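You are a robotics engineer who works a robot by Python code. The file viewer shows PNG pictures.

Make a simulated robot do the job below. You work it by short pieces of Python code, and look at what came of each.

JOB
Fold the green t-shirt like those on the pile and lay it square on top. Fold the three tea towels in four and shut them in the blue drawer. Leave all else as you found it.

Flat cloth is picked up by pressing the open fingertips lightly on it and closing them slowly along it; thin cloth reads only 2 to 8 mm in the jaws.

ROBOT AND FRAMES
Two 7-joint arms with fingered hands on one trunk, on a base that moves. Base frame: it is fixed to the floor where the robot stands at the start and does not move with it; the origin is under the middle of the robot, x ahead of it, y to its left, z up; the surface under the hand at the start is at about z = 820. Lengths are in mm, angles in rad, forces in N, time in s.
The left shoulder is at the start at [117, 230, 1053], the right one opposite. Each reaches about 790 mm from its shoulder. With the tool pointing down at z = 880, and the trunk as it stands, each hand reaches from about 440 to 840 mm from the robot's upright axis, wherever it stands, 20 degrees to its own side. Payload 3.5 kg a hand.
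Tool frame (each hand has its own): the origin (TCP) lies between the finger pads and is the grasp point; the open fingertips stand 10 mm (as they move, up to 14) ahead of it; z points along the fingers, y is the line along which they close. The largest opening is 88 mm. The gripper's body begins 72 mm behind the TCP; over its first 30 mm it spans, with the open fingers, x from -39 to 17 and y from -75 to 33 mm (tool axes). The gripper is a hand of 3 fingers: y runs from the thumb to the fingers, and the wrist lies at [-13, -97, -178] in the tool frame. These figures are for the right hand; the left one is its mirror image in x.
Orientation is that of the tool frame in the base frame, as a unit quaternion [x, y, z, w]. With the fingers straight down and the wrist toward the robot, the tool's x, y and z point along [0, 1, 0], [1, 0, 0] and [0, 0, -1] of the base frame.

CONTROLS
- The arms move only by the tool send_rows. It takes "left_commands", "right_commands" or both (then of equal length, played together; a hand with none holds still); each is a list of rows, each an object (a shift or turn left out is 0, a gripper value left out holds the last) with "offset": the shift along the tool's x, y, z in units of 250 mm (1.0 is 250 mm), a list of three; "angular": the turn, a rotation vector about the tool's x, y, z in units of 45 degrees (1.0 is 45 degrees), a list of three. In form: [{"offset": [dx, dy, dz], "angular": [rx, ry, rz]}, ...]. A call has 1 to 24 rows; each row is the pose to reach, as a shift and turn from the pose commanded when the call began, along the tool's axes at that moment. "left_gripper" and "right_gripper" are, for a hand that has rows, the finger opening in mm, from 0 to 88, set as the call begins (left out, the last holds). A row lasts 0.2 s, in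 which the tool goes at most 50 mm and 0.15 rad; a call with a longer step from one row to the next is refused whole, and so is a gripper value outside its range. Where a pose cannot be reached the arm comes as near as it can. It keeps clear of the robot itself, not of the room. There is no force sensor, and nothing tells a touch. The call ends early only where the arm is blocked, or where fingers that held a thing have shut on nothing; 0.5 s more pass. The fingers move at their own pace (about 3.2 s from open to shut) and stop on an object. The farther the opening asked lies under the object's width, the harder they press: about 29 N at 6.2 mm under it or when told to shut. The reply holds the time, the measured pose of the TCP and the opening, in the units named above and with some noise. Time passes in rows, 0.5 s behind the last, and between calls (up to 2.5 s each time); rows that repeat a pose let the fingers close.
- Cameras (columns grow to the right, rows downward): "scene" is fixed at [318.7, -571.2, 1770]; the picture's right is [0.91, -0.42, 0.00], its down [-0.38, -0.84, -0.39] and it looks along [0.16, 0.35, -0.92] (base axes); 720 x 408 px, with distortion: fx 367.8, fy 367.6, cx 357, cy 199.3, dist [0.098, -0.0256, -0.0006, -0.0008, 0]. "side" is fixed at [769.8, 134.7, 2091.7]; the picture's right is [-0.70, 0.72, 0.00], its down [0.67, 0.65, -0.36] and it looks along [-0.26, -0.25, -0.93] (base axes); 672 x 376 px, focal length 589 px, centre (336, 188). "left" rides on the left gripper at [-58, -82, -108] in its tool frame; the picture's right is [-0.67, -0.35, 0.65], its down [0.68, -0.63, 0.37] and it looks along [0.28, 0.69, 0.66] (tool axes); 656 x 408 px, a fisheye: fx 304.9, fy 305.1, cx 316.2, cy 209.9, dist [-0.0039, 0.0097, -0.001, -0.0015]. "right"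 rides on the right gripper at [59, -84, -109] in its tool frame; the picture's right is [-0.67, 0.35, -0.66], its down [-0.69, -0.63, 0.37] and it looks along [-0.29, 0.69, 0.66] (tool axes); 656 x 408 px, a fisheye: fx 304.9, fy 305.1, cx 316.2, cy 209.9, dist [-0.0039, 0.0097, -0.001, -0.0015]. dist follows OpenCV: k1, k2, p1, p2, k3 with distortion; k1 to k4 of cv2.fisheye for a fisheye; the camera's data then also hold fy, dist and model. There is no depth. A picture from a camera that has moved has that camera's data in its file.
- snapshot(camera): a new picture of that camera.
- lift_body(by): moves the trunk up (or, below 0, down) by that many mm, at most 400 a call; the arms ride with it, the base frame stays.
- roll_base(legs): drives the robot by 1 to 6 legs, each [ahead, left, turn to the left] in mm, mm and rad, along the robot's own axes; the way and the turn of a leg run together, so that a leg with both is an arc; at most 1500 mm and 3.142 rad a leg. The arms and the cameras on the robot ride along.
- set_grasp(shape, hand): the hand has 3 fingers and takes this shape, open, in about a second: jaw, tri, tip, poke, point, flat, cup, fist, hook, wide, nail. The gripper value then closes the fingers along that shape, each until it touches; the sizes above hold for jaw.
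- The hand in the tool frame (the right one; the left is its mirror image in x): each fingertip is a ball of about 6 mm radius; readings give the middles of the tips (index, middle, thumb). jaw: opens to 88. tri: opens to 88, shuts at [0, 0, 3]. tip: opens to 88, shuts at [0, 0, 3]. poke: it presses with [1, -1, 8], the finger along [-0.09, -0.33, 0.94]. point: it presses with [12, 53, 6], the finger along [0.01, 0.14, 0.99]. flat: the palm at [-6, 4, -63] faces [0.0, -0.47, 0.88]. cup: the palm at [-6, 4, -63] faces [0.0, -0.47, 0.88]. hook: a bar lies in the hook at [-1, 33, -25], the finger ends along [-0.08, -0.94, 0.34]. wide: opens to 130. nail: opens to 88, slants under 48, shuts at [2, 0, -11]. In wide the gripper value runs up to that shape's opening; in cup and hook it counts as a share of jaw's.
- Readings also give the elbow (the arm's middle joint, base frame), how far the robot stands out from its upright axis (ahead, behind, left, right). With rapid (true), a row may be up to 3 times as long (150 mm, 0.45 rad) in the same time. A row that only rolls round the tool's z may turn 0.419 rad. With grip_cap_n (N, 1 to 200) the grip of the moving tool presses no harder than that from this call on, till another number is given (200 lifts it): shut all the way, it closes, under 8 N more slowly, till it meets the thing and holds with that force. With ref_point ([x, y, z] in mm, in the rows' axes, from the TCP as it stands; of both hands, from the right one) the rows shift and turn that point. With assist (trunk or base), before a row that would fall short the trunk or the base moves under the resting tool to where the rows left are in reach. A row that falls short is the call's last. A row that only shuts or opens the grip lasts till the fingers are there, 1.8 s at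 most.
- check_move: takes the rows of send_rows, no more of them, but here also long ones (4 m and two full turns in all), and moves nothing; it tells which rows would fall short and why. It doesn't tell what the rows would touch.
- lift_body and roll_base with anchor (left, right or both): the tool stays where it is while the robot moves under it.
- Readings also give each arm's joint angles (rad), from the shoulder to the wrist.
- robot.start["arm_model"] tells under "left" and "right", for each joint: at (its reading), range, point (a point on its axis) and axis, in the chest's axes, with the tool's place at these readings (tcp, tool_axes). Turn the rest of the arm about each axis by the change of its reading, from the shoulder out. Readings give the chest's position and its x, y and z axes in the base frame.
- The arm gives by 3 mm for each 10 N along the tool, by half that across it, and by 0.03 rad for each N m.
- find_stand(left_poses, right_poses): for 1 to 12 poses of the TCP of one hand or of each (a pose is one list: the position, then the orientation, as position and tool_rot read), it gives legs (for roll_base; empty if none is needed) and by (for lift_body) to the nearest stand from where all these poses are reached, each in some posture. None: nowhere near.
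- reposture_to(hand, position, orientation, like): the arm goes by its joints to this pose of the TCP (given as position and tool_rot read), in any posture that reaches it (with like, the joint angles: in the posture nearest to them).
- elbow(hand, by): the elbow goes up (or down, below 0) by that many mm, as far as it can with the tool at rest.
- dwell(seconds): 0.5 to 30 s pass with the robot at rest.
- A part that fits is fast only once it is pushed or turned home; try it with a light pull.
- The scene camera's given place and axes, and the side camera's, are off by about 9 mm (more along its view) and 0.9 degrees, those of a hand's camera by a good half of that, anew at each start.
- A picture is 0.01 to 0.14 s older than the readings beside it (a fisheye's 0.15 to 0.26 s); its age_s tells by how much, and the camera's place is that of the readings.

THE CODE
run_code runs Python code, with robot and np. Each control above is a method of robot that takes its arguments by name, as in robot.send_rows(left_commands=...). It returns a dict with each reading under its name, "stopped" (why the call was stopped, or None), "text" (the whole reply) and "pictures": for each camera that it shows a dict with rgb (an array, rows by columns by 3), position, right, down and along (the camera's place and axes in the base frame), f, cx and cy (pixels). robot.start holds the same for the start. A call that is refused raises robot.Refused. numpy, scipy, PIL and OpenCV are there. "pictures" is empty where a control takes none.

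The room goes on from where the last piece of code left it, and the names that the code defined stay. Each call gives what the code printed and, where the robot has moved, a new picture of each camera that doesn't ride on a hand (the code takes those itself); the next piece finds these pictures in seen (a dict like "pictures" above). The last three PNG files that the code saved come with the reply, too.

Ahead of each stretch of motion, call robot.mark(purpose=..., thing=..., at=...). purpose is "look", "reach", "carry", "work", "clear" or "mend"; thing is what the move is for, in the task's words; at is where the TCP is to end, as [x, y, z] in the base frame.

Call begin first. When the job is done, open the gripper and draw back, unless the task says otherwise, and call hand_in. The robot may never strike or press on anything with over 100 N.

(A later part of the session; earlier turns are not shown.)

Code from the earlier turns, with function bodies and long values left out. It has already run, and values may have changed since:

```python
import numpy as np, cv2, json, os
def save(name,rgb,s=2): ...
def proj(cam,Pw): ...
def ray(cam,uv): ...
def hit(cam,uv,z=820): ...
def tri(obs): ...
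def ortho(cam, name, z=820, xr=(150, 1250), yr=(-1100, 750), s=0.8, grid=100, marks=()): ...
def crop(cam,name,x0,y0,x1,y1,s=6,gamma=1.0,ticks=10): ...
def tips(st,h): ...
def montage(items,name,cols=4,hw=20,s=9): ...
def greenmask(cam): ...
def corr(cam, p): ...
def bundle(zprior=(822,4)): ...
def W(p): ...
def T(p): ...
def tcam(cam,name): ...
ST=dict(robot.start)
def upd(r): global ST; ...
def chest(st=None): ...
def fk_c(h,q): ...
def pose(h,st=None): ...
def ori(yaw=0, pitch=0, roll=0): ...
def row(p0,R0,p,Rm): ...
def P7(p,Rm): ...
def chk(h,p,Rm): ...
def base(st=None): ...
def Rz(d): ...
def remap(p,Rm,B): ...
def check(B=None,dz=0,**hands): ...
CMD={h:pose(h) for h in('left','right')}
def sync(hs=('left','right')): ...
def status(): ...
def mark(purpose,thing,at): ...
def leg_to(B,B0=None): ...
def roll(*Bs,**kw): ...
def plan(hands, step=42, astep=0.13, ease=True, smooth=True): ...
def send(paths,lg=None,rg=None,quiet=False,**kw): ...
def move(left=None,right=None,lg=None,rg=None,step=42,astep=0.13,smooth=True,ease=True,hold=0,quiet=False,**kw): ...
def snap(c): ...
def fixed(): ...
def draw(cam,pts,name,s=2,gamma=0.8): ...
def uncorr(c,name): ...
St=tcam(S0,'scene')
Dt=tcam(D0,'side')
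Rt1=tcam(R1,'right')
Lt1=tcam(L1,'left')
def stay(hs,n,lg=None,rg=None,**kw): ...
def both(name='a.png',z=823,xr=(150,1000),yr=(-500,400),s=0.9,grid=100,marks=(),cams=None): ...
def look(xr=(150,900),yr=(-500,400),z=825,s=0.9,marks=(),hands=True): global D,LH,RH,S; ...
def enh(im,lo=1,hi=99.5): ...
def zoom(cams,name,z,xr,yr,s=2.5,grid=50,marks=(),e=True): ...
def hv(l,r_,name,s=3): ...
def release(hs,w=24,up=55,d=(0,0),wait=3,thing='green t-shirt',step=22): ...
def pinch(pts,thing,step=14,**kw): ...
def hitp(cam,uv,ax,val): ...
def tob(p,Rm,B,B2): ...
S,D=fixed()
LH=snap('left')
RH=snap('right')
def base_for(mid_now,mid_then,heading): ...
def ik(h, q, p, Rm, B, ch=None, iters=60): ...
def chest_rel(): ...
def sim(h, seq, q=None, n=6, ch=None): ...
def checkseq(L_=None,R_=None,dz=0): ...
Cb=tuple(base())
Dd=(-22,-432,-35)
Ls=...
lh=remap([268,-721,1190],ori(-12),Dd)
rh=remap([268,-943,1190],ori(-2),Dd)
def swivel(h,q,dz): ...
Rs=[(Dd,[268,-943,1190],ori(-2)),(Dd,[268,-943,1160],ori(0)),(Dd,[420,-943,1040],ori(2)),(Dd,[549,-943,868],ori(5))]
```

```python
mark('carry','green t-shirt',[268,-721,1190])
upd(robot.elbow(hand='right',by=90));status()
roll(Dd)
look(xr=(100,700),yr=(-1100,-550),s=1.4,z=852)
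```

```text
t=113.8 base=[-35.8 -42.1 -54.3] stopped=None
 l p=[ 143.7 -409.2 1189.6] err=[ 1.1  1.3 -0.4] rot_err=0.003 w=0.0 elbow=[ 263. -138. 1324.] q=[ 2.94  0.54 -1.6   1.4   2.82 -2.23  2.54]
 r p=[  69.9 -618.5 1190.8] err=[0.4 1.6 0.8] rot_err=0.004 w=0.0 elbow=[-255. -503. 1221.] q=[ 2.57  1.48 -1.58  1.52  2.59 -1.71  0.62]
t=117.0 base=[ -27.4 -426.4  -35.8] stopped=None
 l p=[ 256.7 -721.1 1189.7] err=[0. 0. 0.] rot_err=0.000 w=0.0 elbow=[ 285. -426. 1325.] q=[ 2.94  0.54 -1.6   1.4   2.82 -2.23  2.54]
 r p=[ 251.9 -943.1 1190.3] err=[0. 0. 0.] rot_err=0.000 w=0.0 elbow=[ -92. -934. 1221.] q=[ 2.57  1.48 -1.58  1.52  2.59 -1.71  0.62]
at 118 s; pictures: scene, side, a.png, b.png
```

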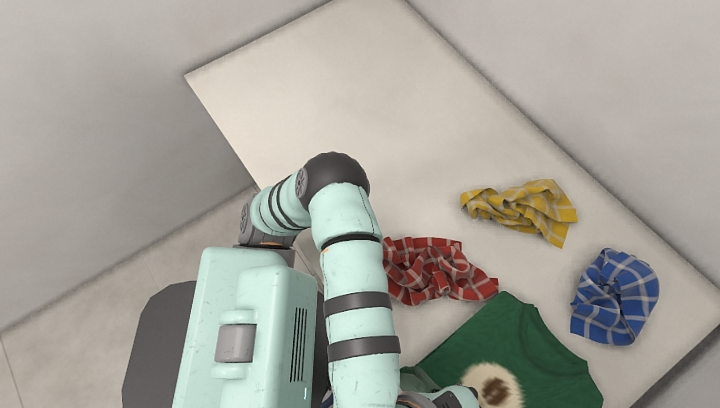

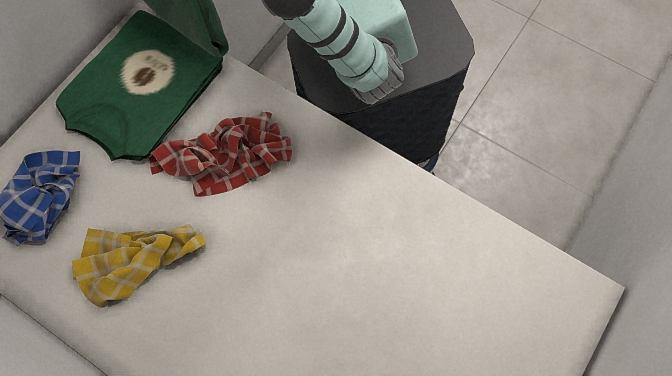

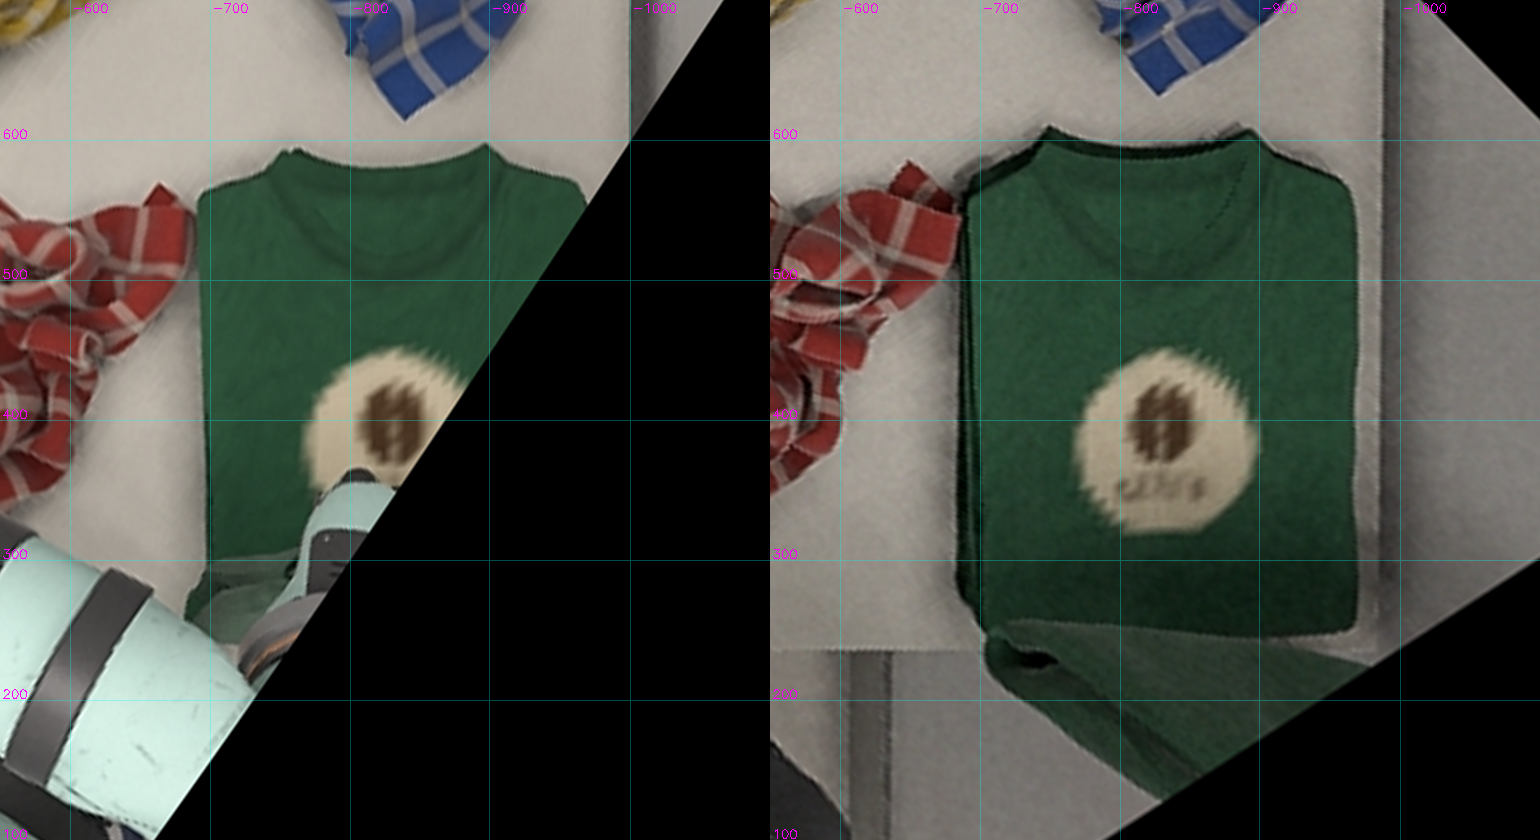

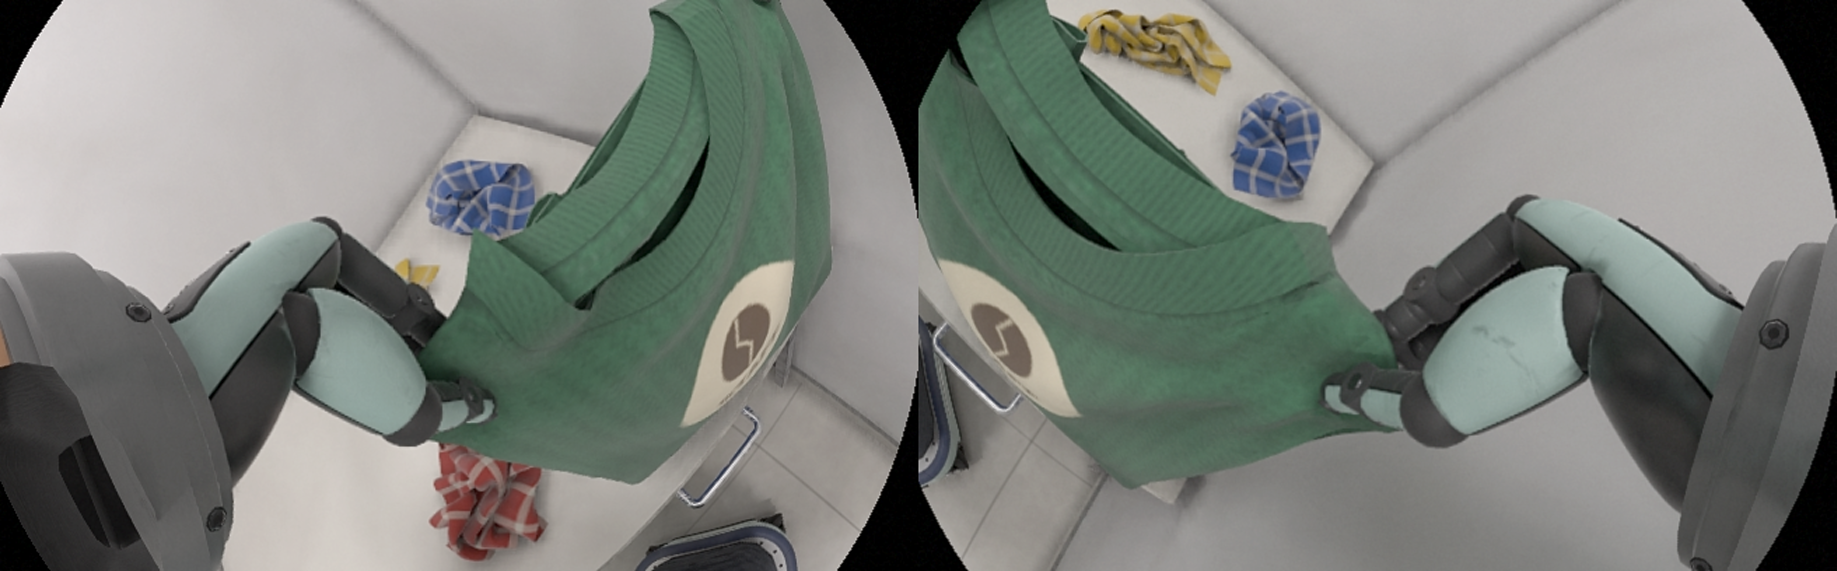

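```python
Cb=tuple(base())
wp=[(264,1166),(335,1103),(430,1006),(505,925),(541,880)]
Ls=[(Cb,[u,-721,z],ori(y)) for (u,z),y in zip(wp,[-10,-8,-5,-2,0])]
Rs=[(Cb,[u,-943,z],ori(y)) for (u,z),y in zip(wp,[-2,0,1,2,3])]
c=checkseq(Ls+[(Cb,[552,-721,868],ori(0))],Rs+[(Cb,[552,-943,868],ori(3)),]);print(c);sim('right',Rs)
if c.startswith('every'):
    mark('carry','green t-shirt',[549,-721,870])
    move(left=[x[1:] for x in Ls],right=[x[1:] for x in Rs],step=26)
    look(xr=(150,700),yr=(-1100,-550),s=1.5,z=862)
```

```text
every row is in reach
r [ 264 -943 1166] e=0 elbow [ -91. -940. 1212.] v -940..-936 zmin 1212 wrist [ 163. -951. 1347.] [ 2.51  1.48 -1.58  1.56  2.55 -1.63  0.57]
r [ 335 -943 1103] e=0 elbow [ -41. -947. 1200.] v -947..-942 zmin 1200 wrist [ 234. -954. 1284.] [ 2.35  1.34 -1.59  1.52  2.41 -1.39  0.46]
r [ 430 -943 1006] e=0 elbow [  43. -943. 1163.] v -948..-943 zmin 1163 wrist [ 329. -956. 1187.] [ 2.14  1.08 -1.61  1.32  2.25 -1.14  0.35]
r [ 505 -943  925] e=0 elbow [ 120. -916. 1109.] v -941..-916 zmin 1109 wrist [ 405. -958. 1106.] [ 1.98  0.78 -1.58  0.97  2.22 -1.04  0.17]
r [ 541 -943  880] e=0 elbow [ 165. -881. 1068.] v -912..-881 zmin 1068 wrist [ 441. -960. 1061.] [ 1.9   0.57 -1.52  0.63  2.27 -1.05 -0.02]
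rows 18
t=122.2 base=[ -27.5 -426.3  -35.9] stopped=None
 l p=[ 540.1 -720.6  881.7] err=[-0.9  0.4  1.7] rot_err=0.007 w=0.0 elbow=[ 469. -428. 1138.] q=[ 2.1   0.75 -1.73  1.55  1.82 -1.73  2.44]
 r p=[ 541.4 -943.2  881.7] err=[ 0.4 -0.2  1.7] rot_err=0.005 w=0.0 elbow=[ 167. -877. 1066.] q=[ 1.88  0.55 -1.47  0.6   2.23 -1.07 -0.02]
at 123 s; pictures: scene, side, a.png, b.png
```

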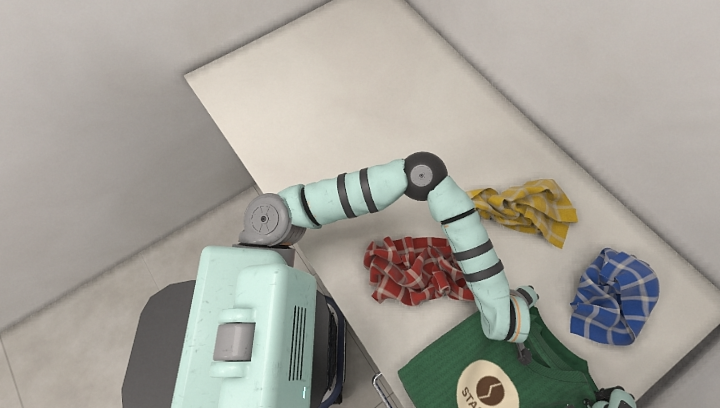

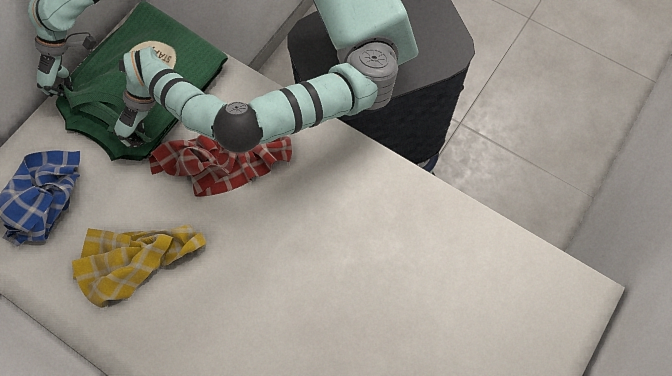

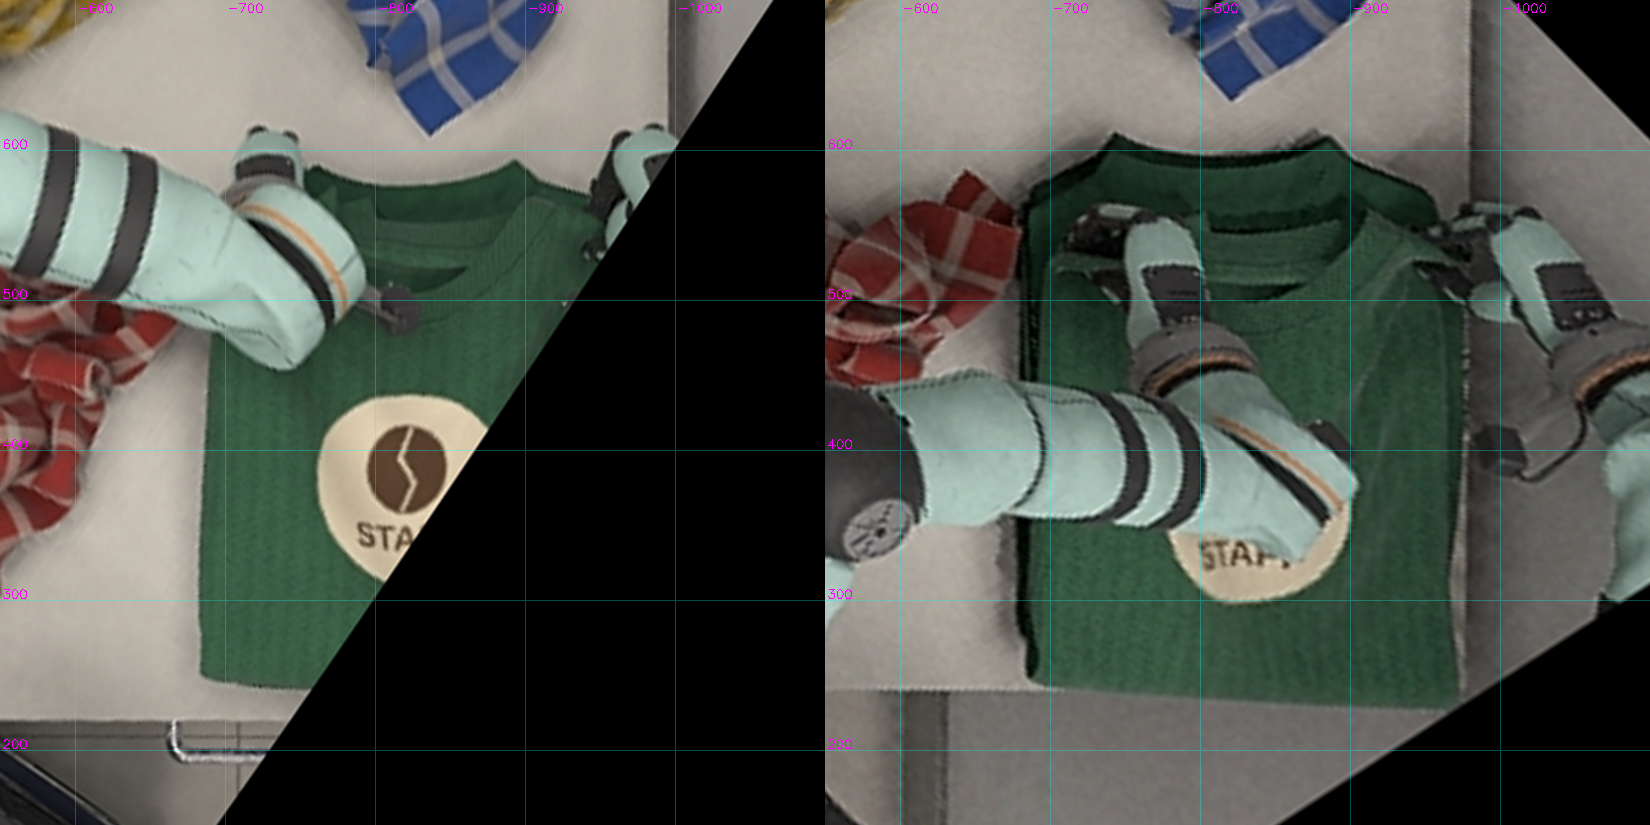

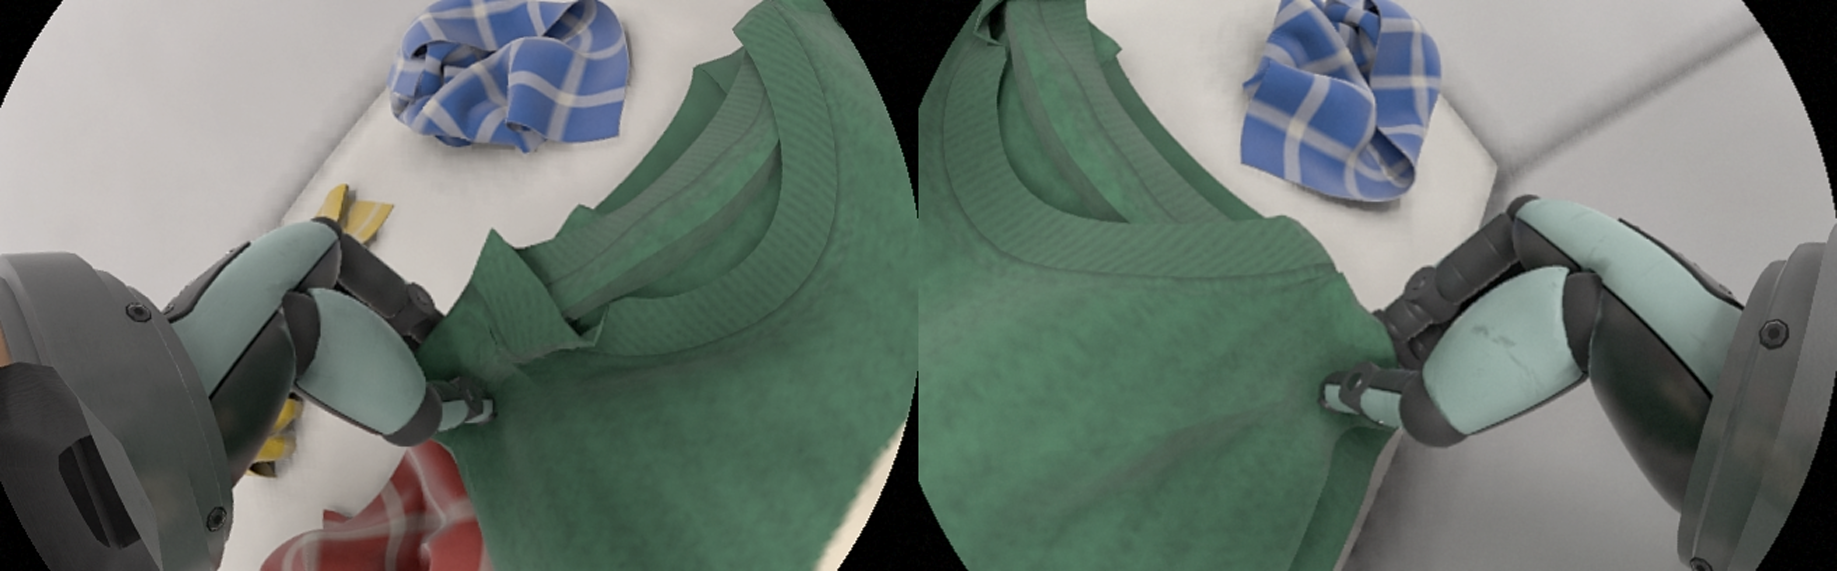

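```python
print(check(left=[([545,-722,869],ori(0))],right=[([558,-943,869],ori(0))]))
mark('carry','green t-shirt',[545,-722,869])
move(left=[([545,-722,869],ori(0))],right=[([558,-943,869],ori(0))],step=8)
look(xr=(150,700),yr=(-1100,-550),s=1.5,z=864)
```

```text
every row is in reach
rows 4
t=123.8 base=[ -27.5 -426.4  -35.9] stopped=None
 l p=[ 542.4 -721.8  876.1] err=[-2.6  0.2  7.1] rot_err=0.011 w=0.0 elbow=[ 471. -430. 1131.] q=[ 2.08  0.74 -1.72  1.52  1.8  -1.71  2.42]
 r p=[ 553.7 -942.3  875.3] err=[-4.3  0.7  6.3] rot_err=0.005 w=0.0 elbow=[ 198. -831. 1052.] q=[ 1.88  0.36 -1.41  0.25  2.26 -1.14 -0.12]
at 125 s; pictures: scene, side, a.png, b.png
```

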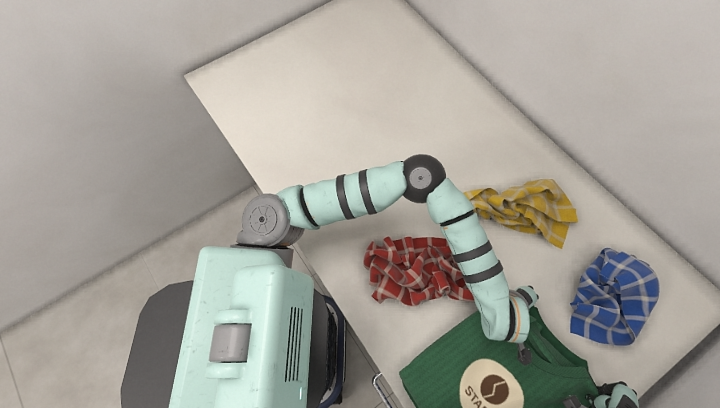

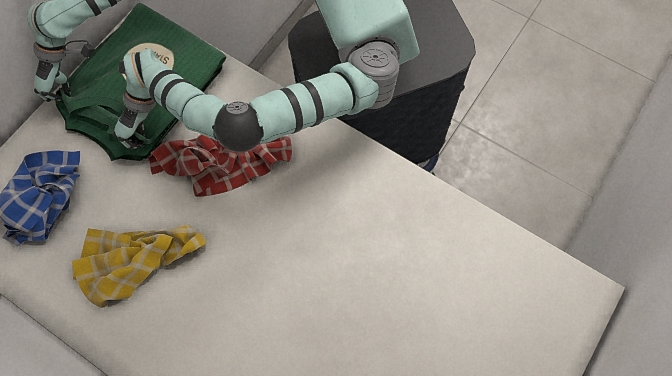

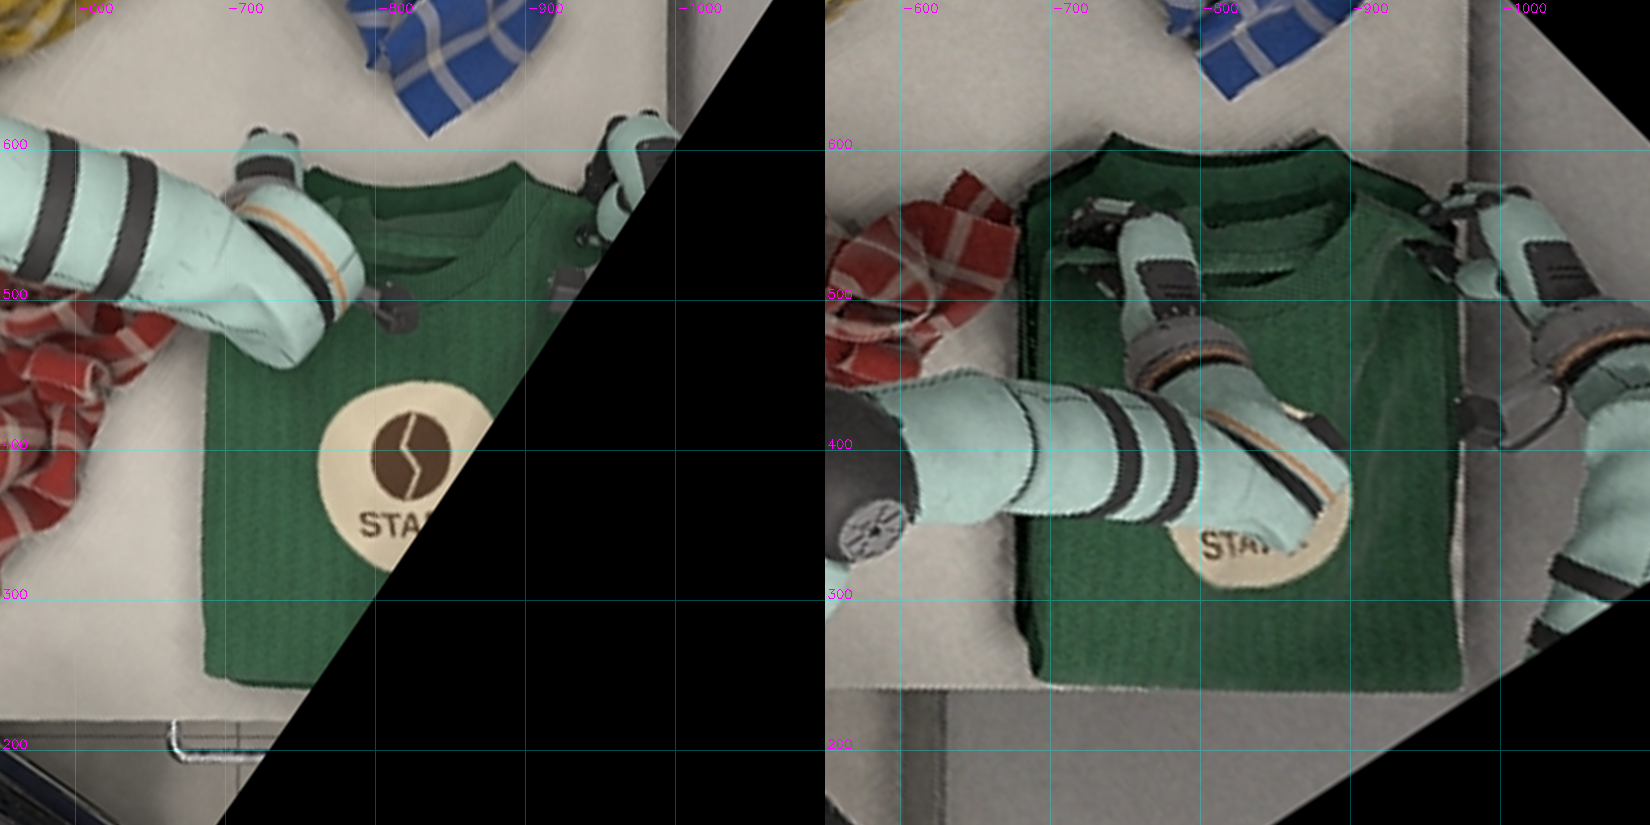

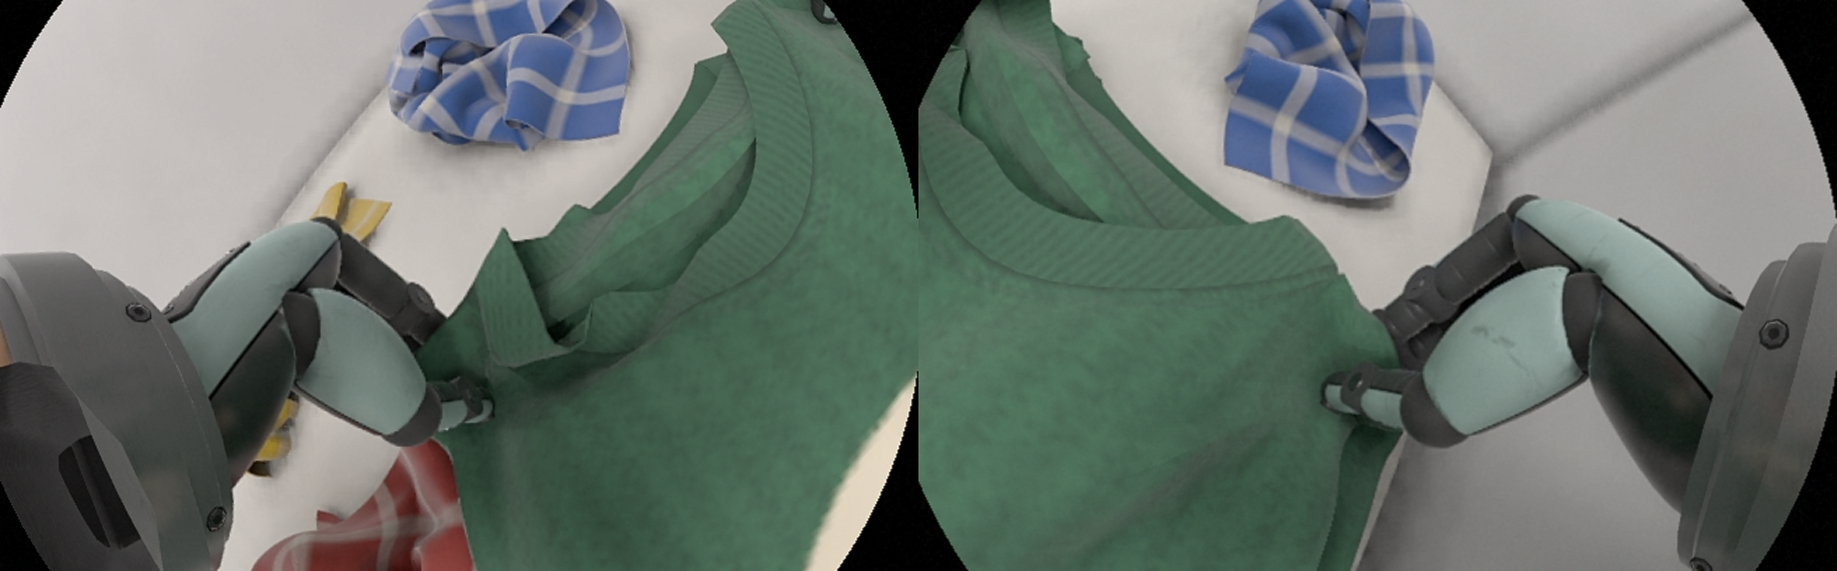

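```python
mark('clear','green t-shirt',[535,-722,950])
pl,Rl=CMD['left'];pr,Rr=CMD['right']
off=[(0,10),(0,13),(0,15),(0,18),(0,24),(-1,36),(-4,54),(-9,72),(-12,82)]
print(check(left=[(pl+[-12,0,82],Rl)],right=[(pr+[-3,0,20],Rr),(pr+[-15,0,82],Rr)]))
r=send({'left':[(pl+[a,0,b],Rl) for a,b in off],'right':[(pr+[a-3,0,b],Rr) for a,b in off]},lg=30,rg=30)
look(xr=(150,700),yr=(-1100,-550),s=1.5,z=866)
```

```text
REFUSED give rows for one hand, or as many for the one as for the other
rows 9
t=127.6 base=[ -27.4 -426.3  -35.8] stopped=None
 l p=[ 533.6 -721.8  951.3] err=[0.6 0.2 0.3] rot_err=0.004 w=30.0 elbow=[ 456. -422. 1176.] q=[ 2.24  0.77 -1.7   1.53  1.98 -1.84  2.42]
 r p=[ 545.9 -943.6  951.9] err=[ 2.9 -0.6  0.9] rot_err=0.004 w=30.4 elbow=[ 174. -863. 1099.] q=[ 2.    0.53 -1.41  0.51  2.24 -1.23  0.08]
at 128 s; pictures: scene, side, a.png, b.png
```

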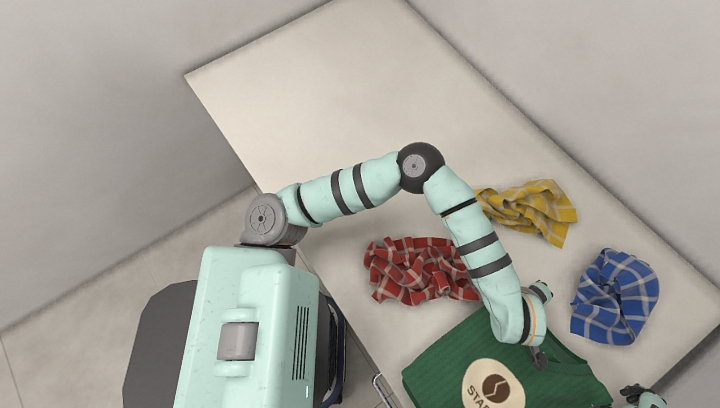

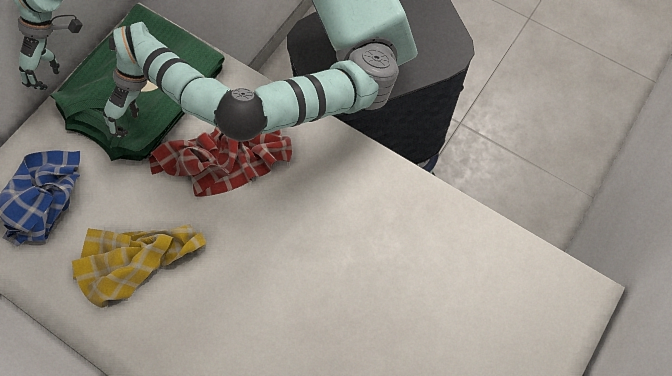

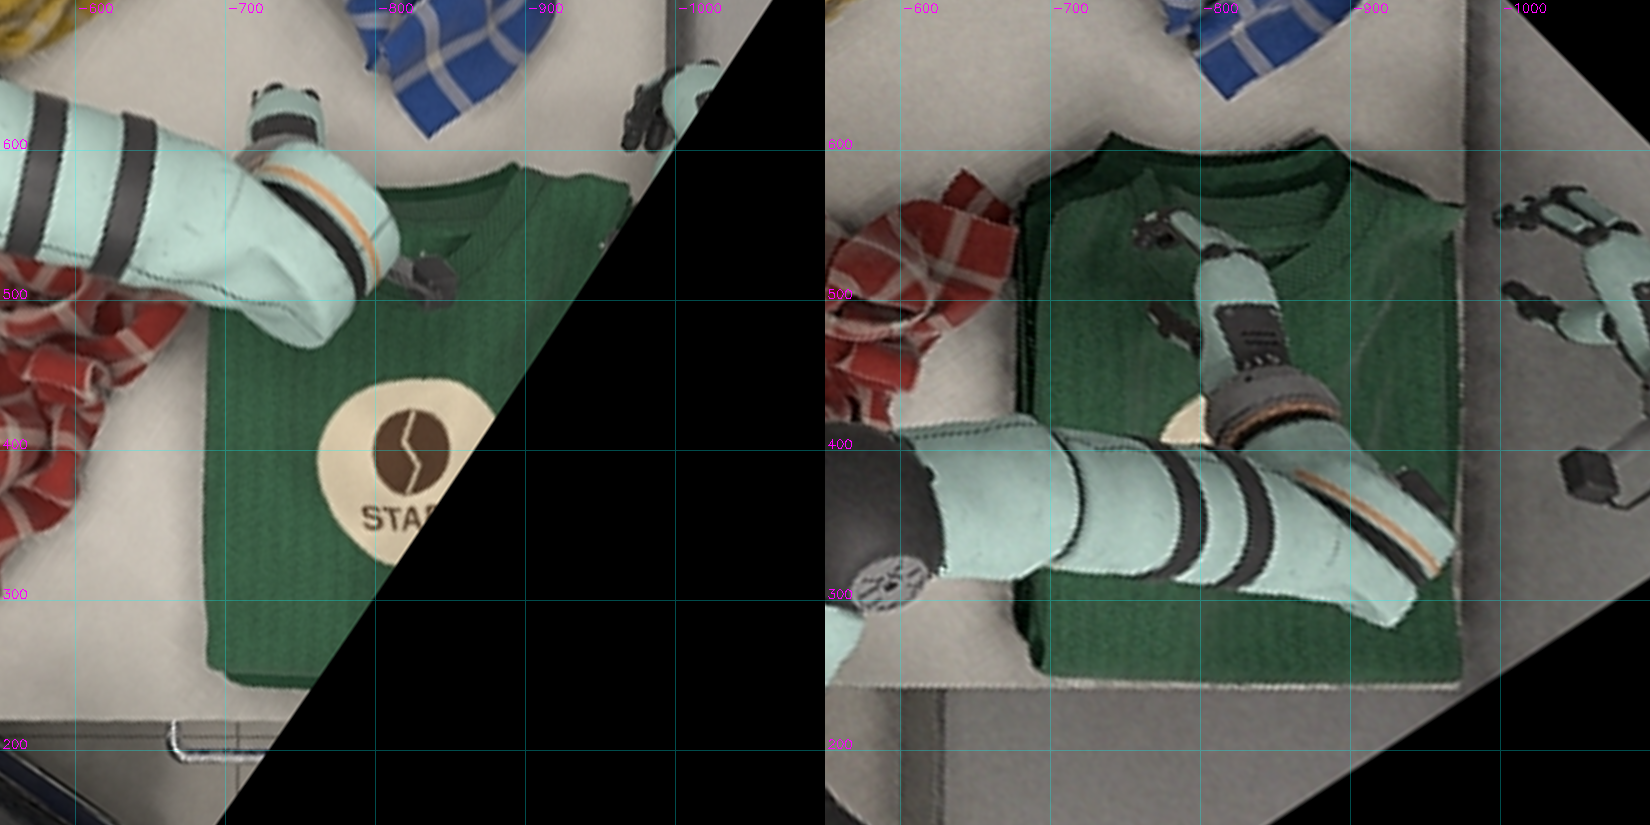

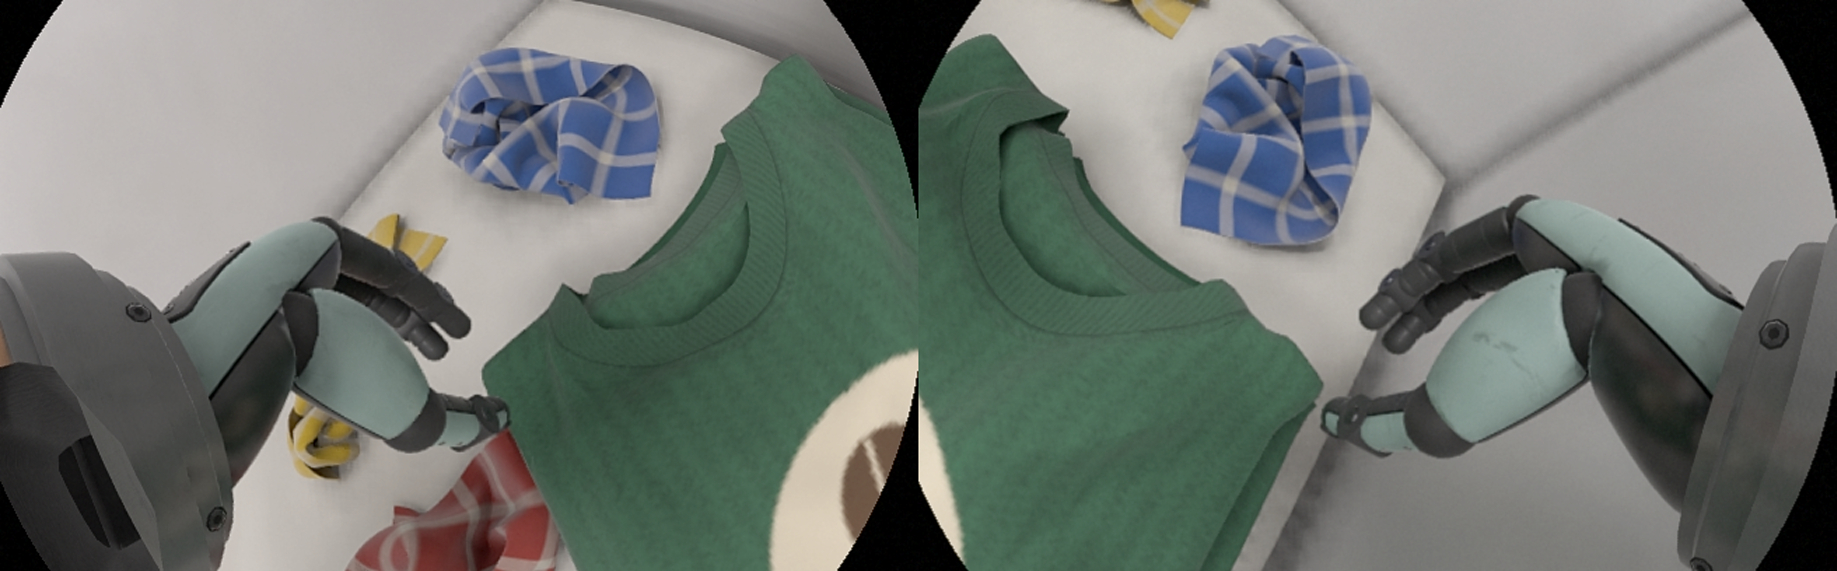

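```python
zoom([St,Dt],'a.png',835,(280,620),(-730,-390),2.6,e=False)
zoom([St,Dt],'b.png',835,(600,920),(-730,-410),2.7,e=False)
zoom([S,LH,RH],'c.png',835,(600,920),(-970,-730),2.5,e=False)
```

```text
at 128 s; pictures: a.png, b.png, c.png
```

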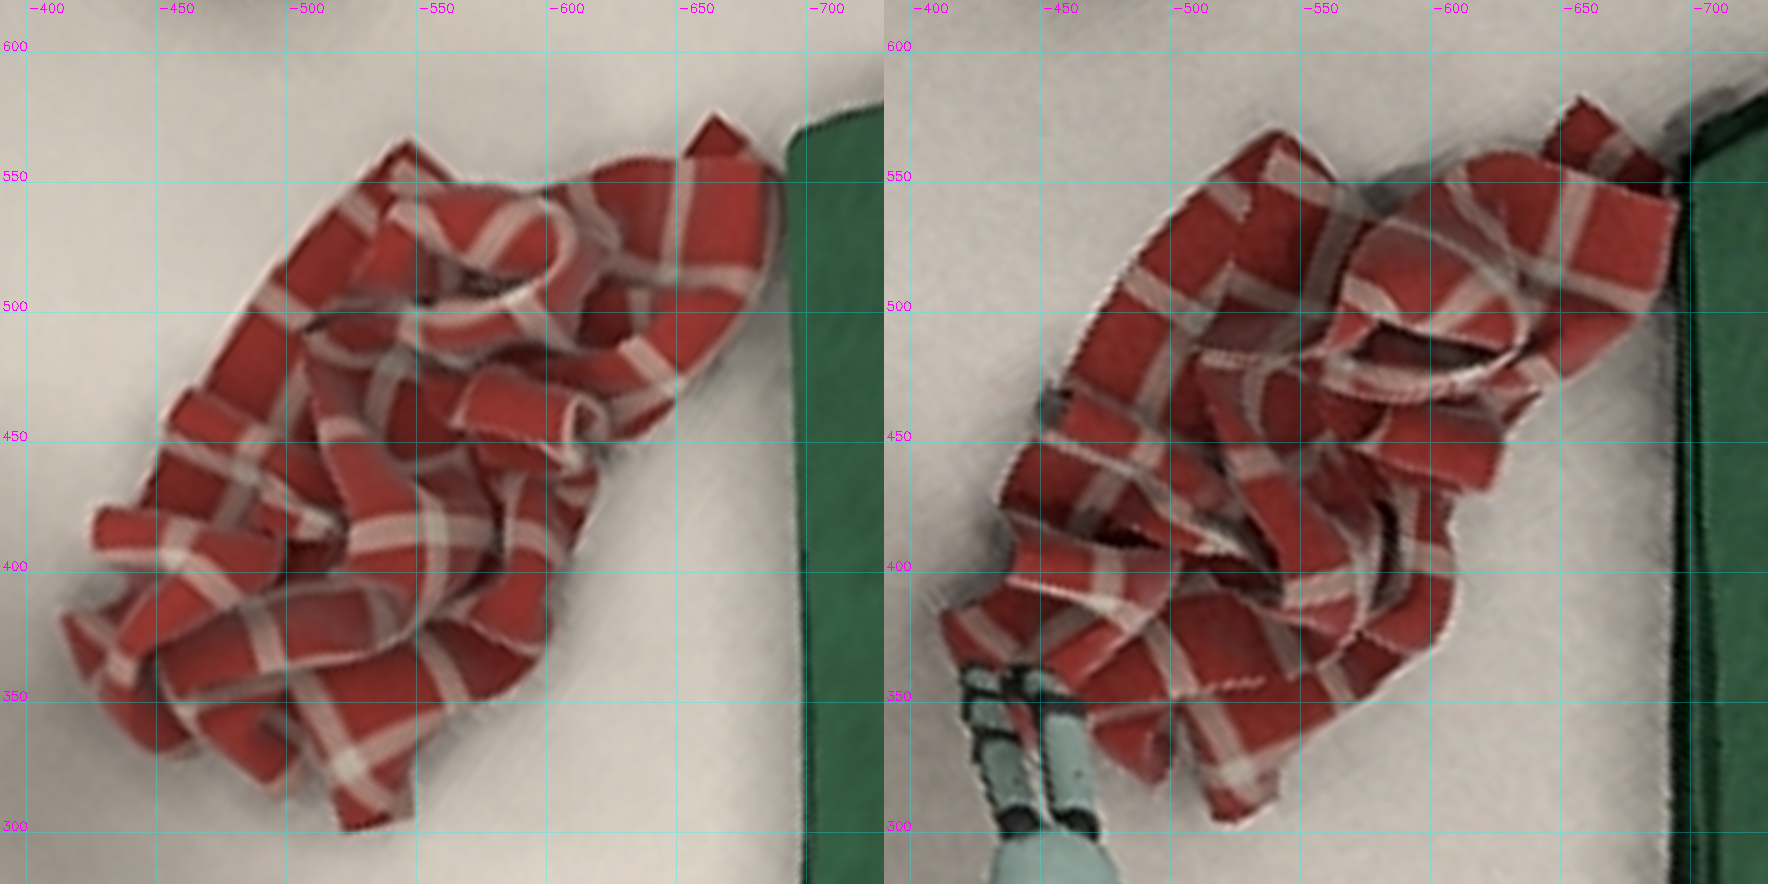

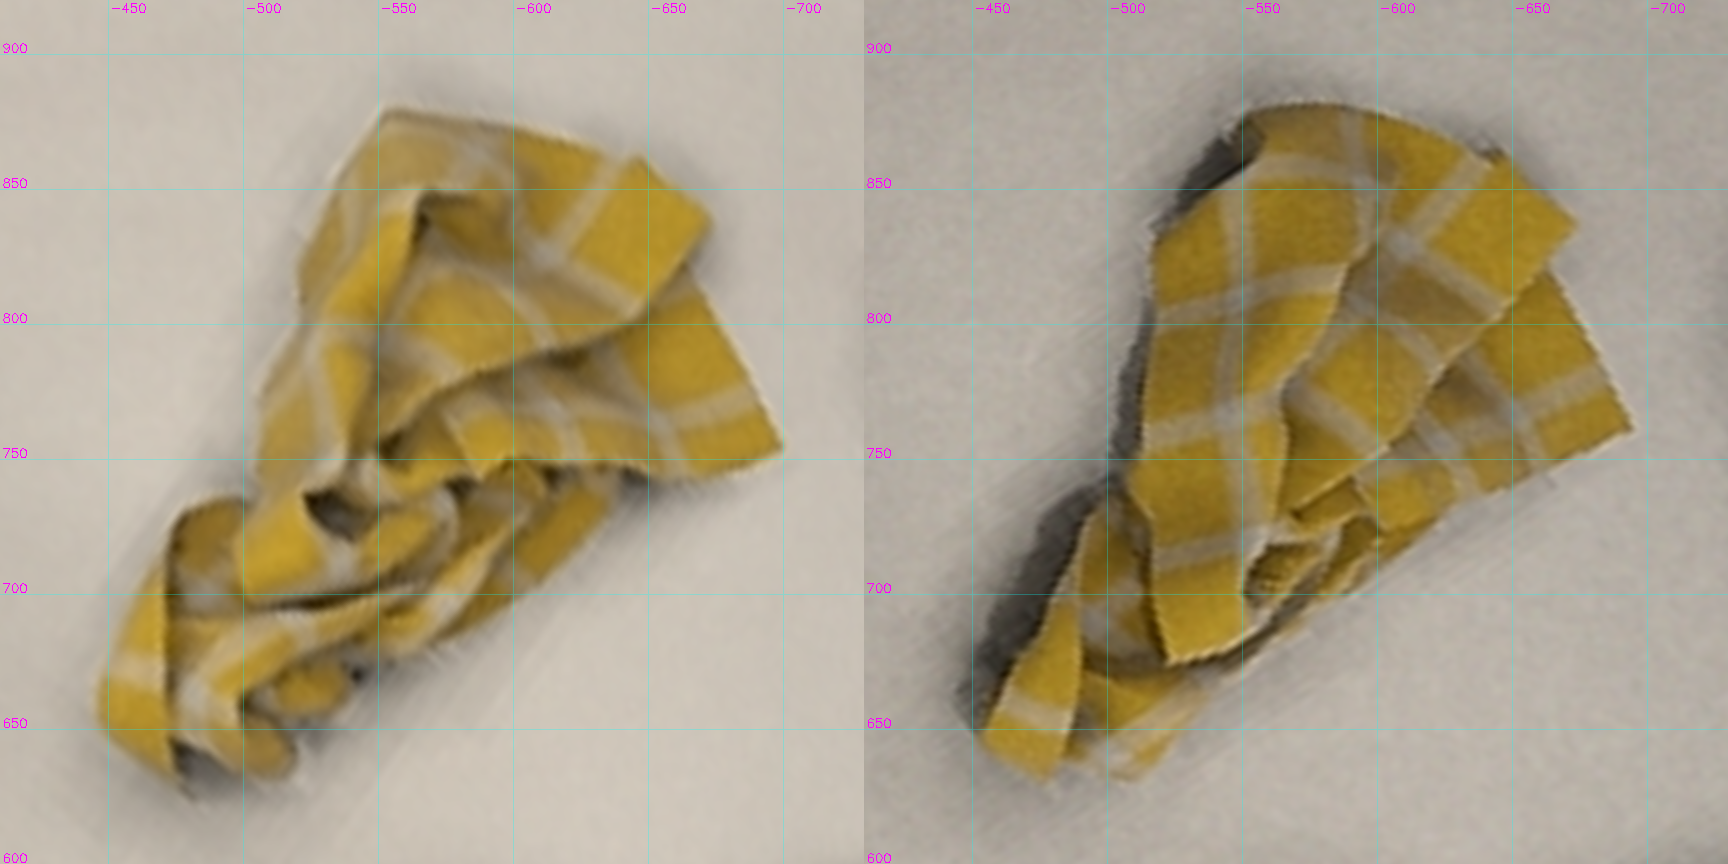

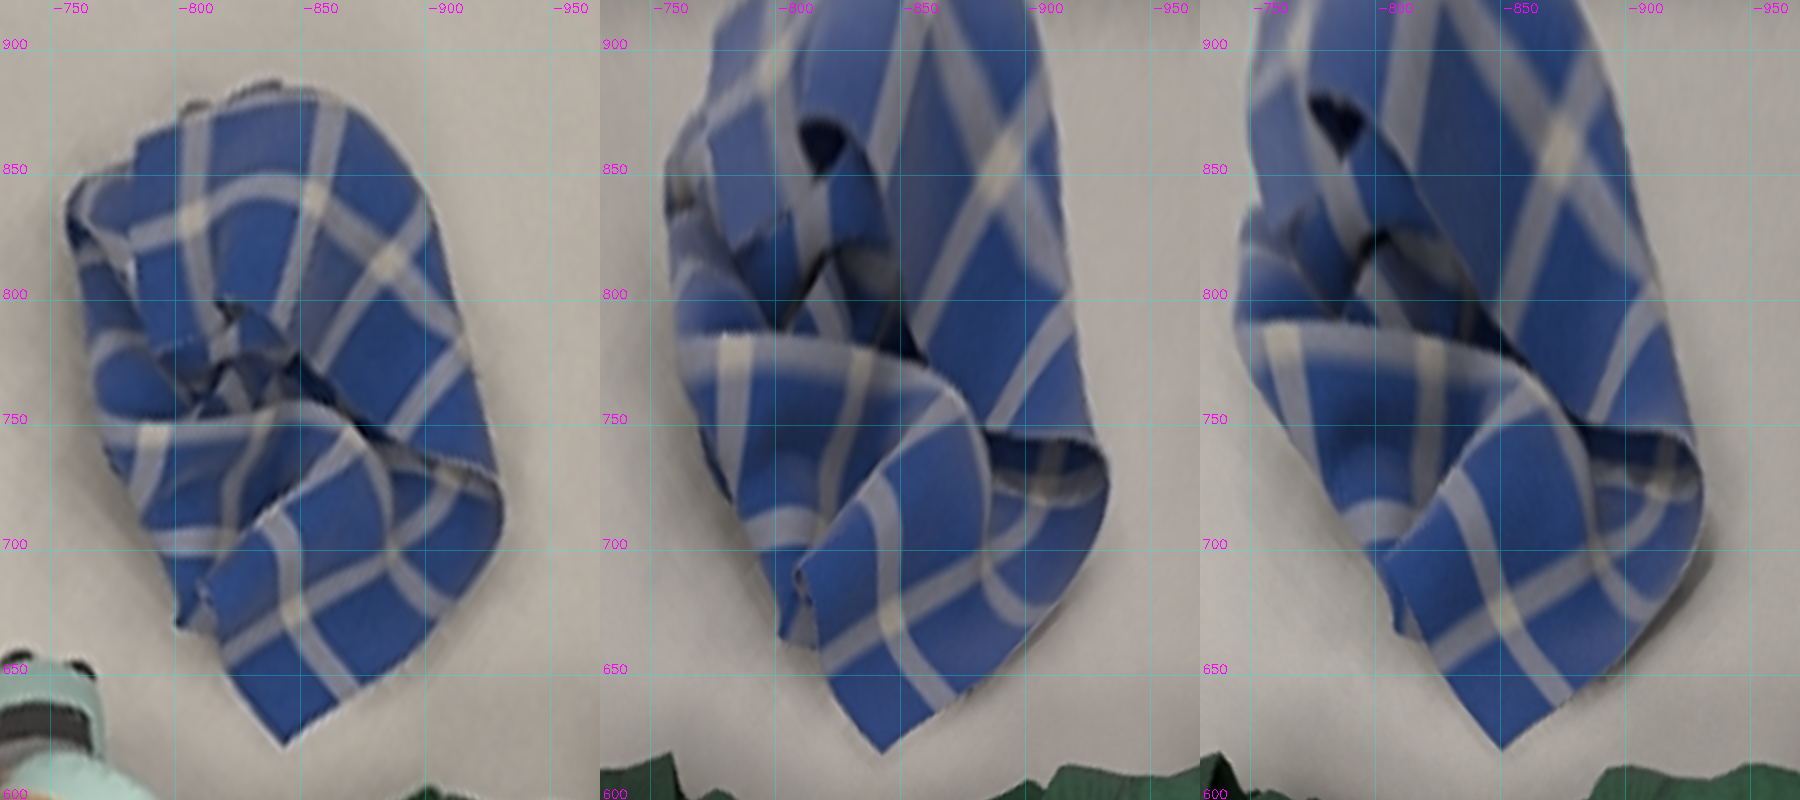

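```python
status()
crop(Lt1,'a.png',470,0,630,175,6,0.8)
crop(Rt1,'b.png',195,45,410,230,6,0.8)
crop(Dt,'c.png',140,100,305,205,9,0.8)
```

```text
t=127.6 base=[ -27.4 -426.3  -35.8] stopped=None
 l p=[ 533.6 -721.8  951.3] err=[0.6 0.2 0.3] rot_err=0.004 w=30.0 elbow=[ 456. -422. 1176.] q=[ 2.24  0.77 -1.7   1.53  1.98 -1.84  2.42]
 r p=[ 545.9 -943.6  951.9] err=[ 2.9 -0.6  0.9] rot_err=0.004 w=30.4 elbow=[ 174. -863. 1099.] q=[ 2.    0.53 -1.41  0.51  2.24 -1.23  0.08]
at 128 s; pictures: a.png, b.png, c.png
```

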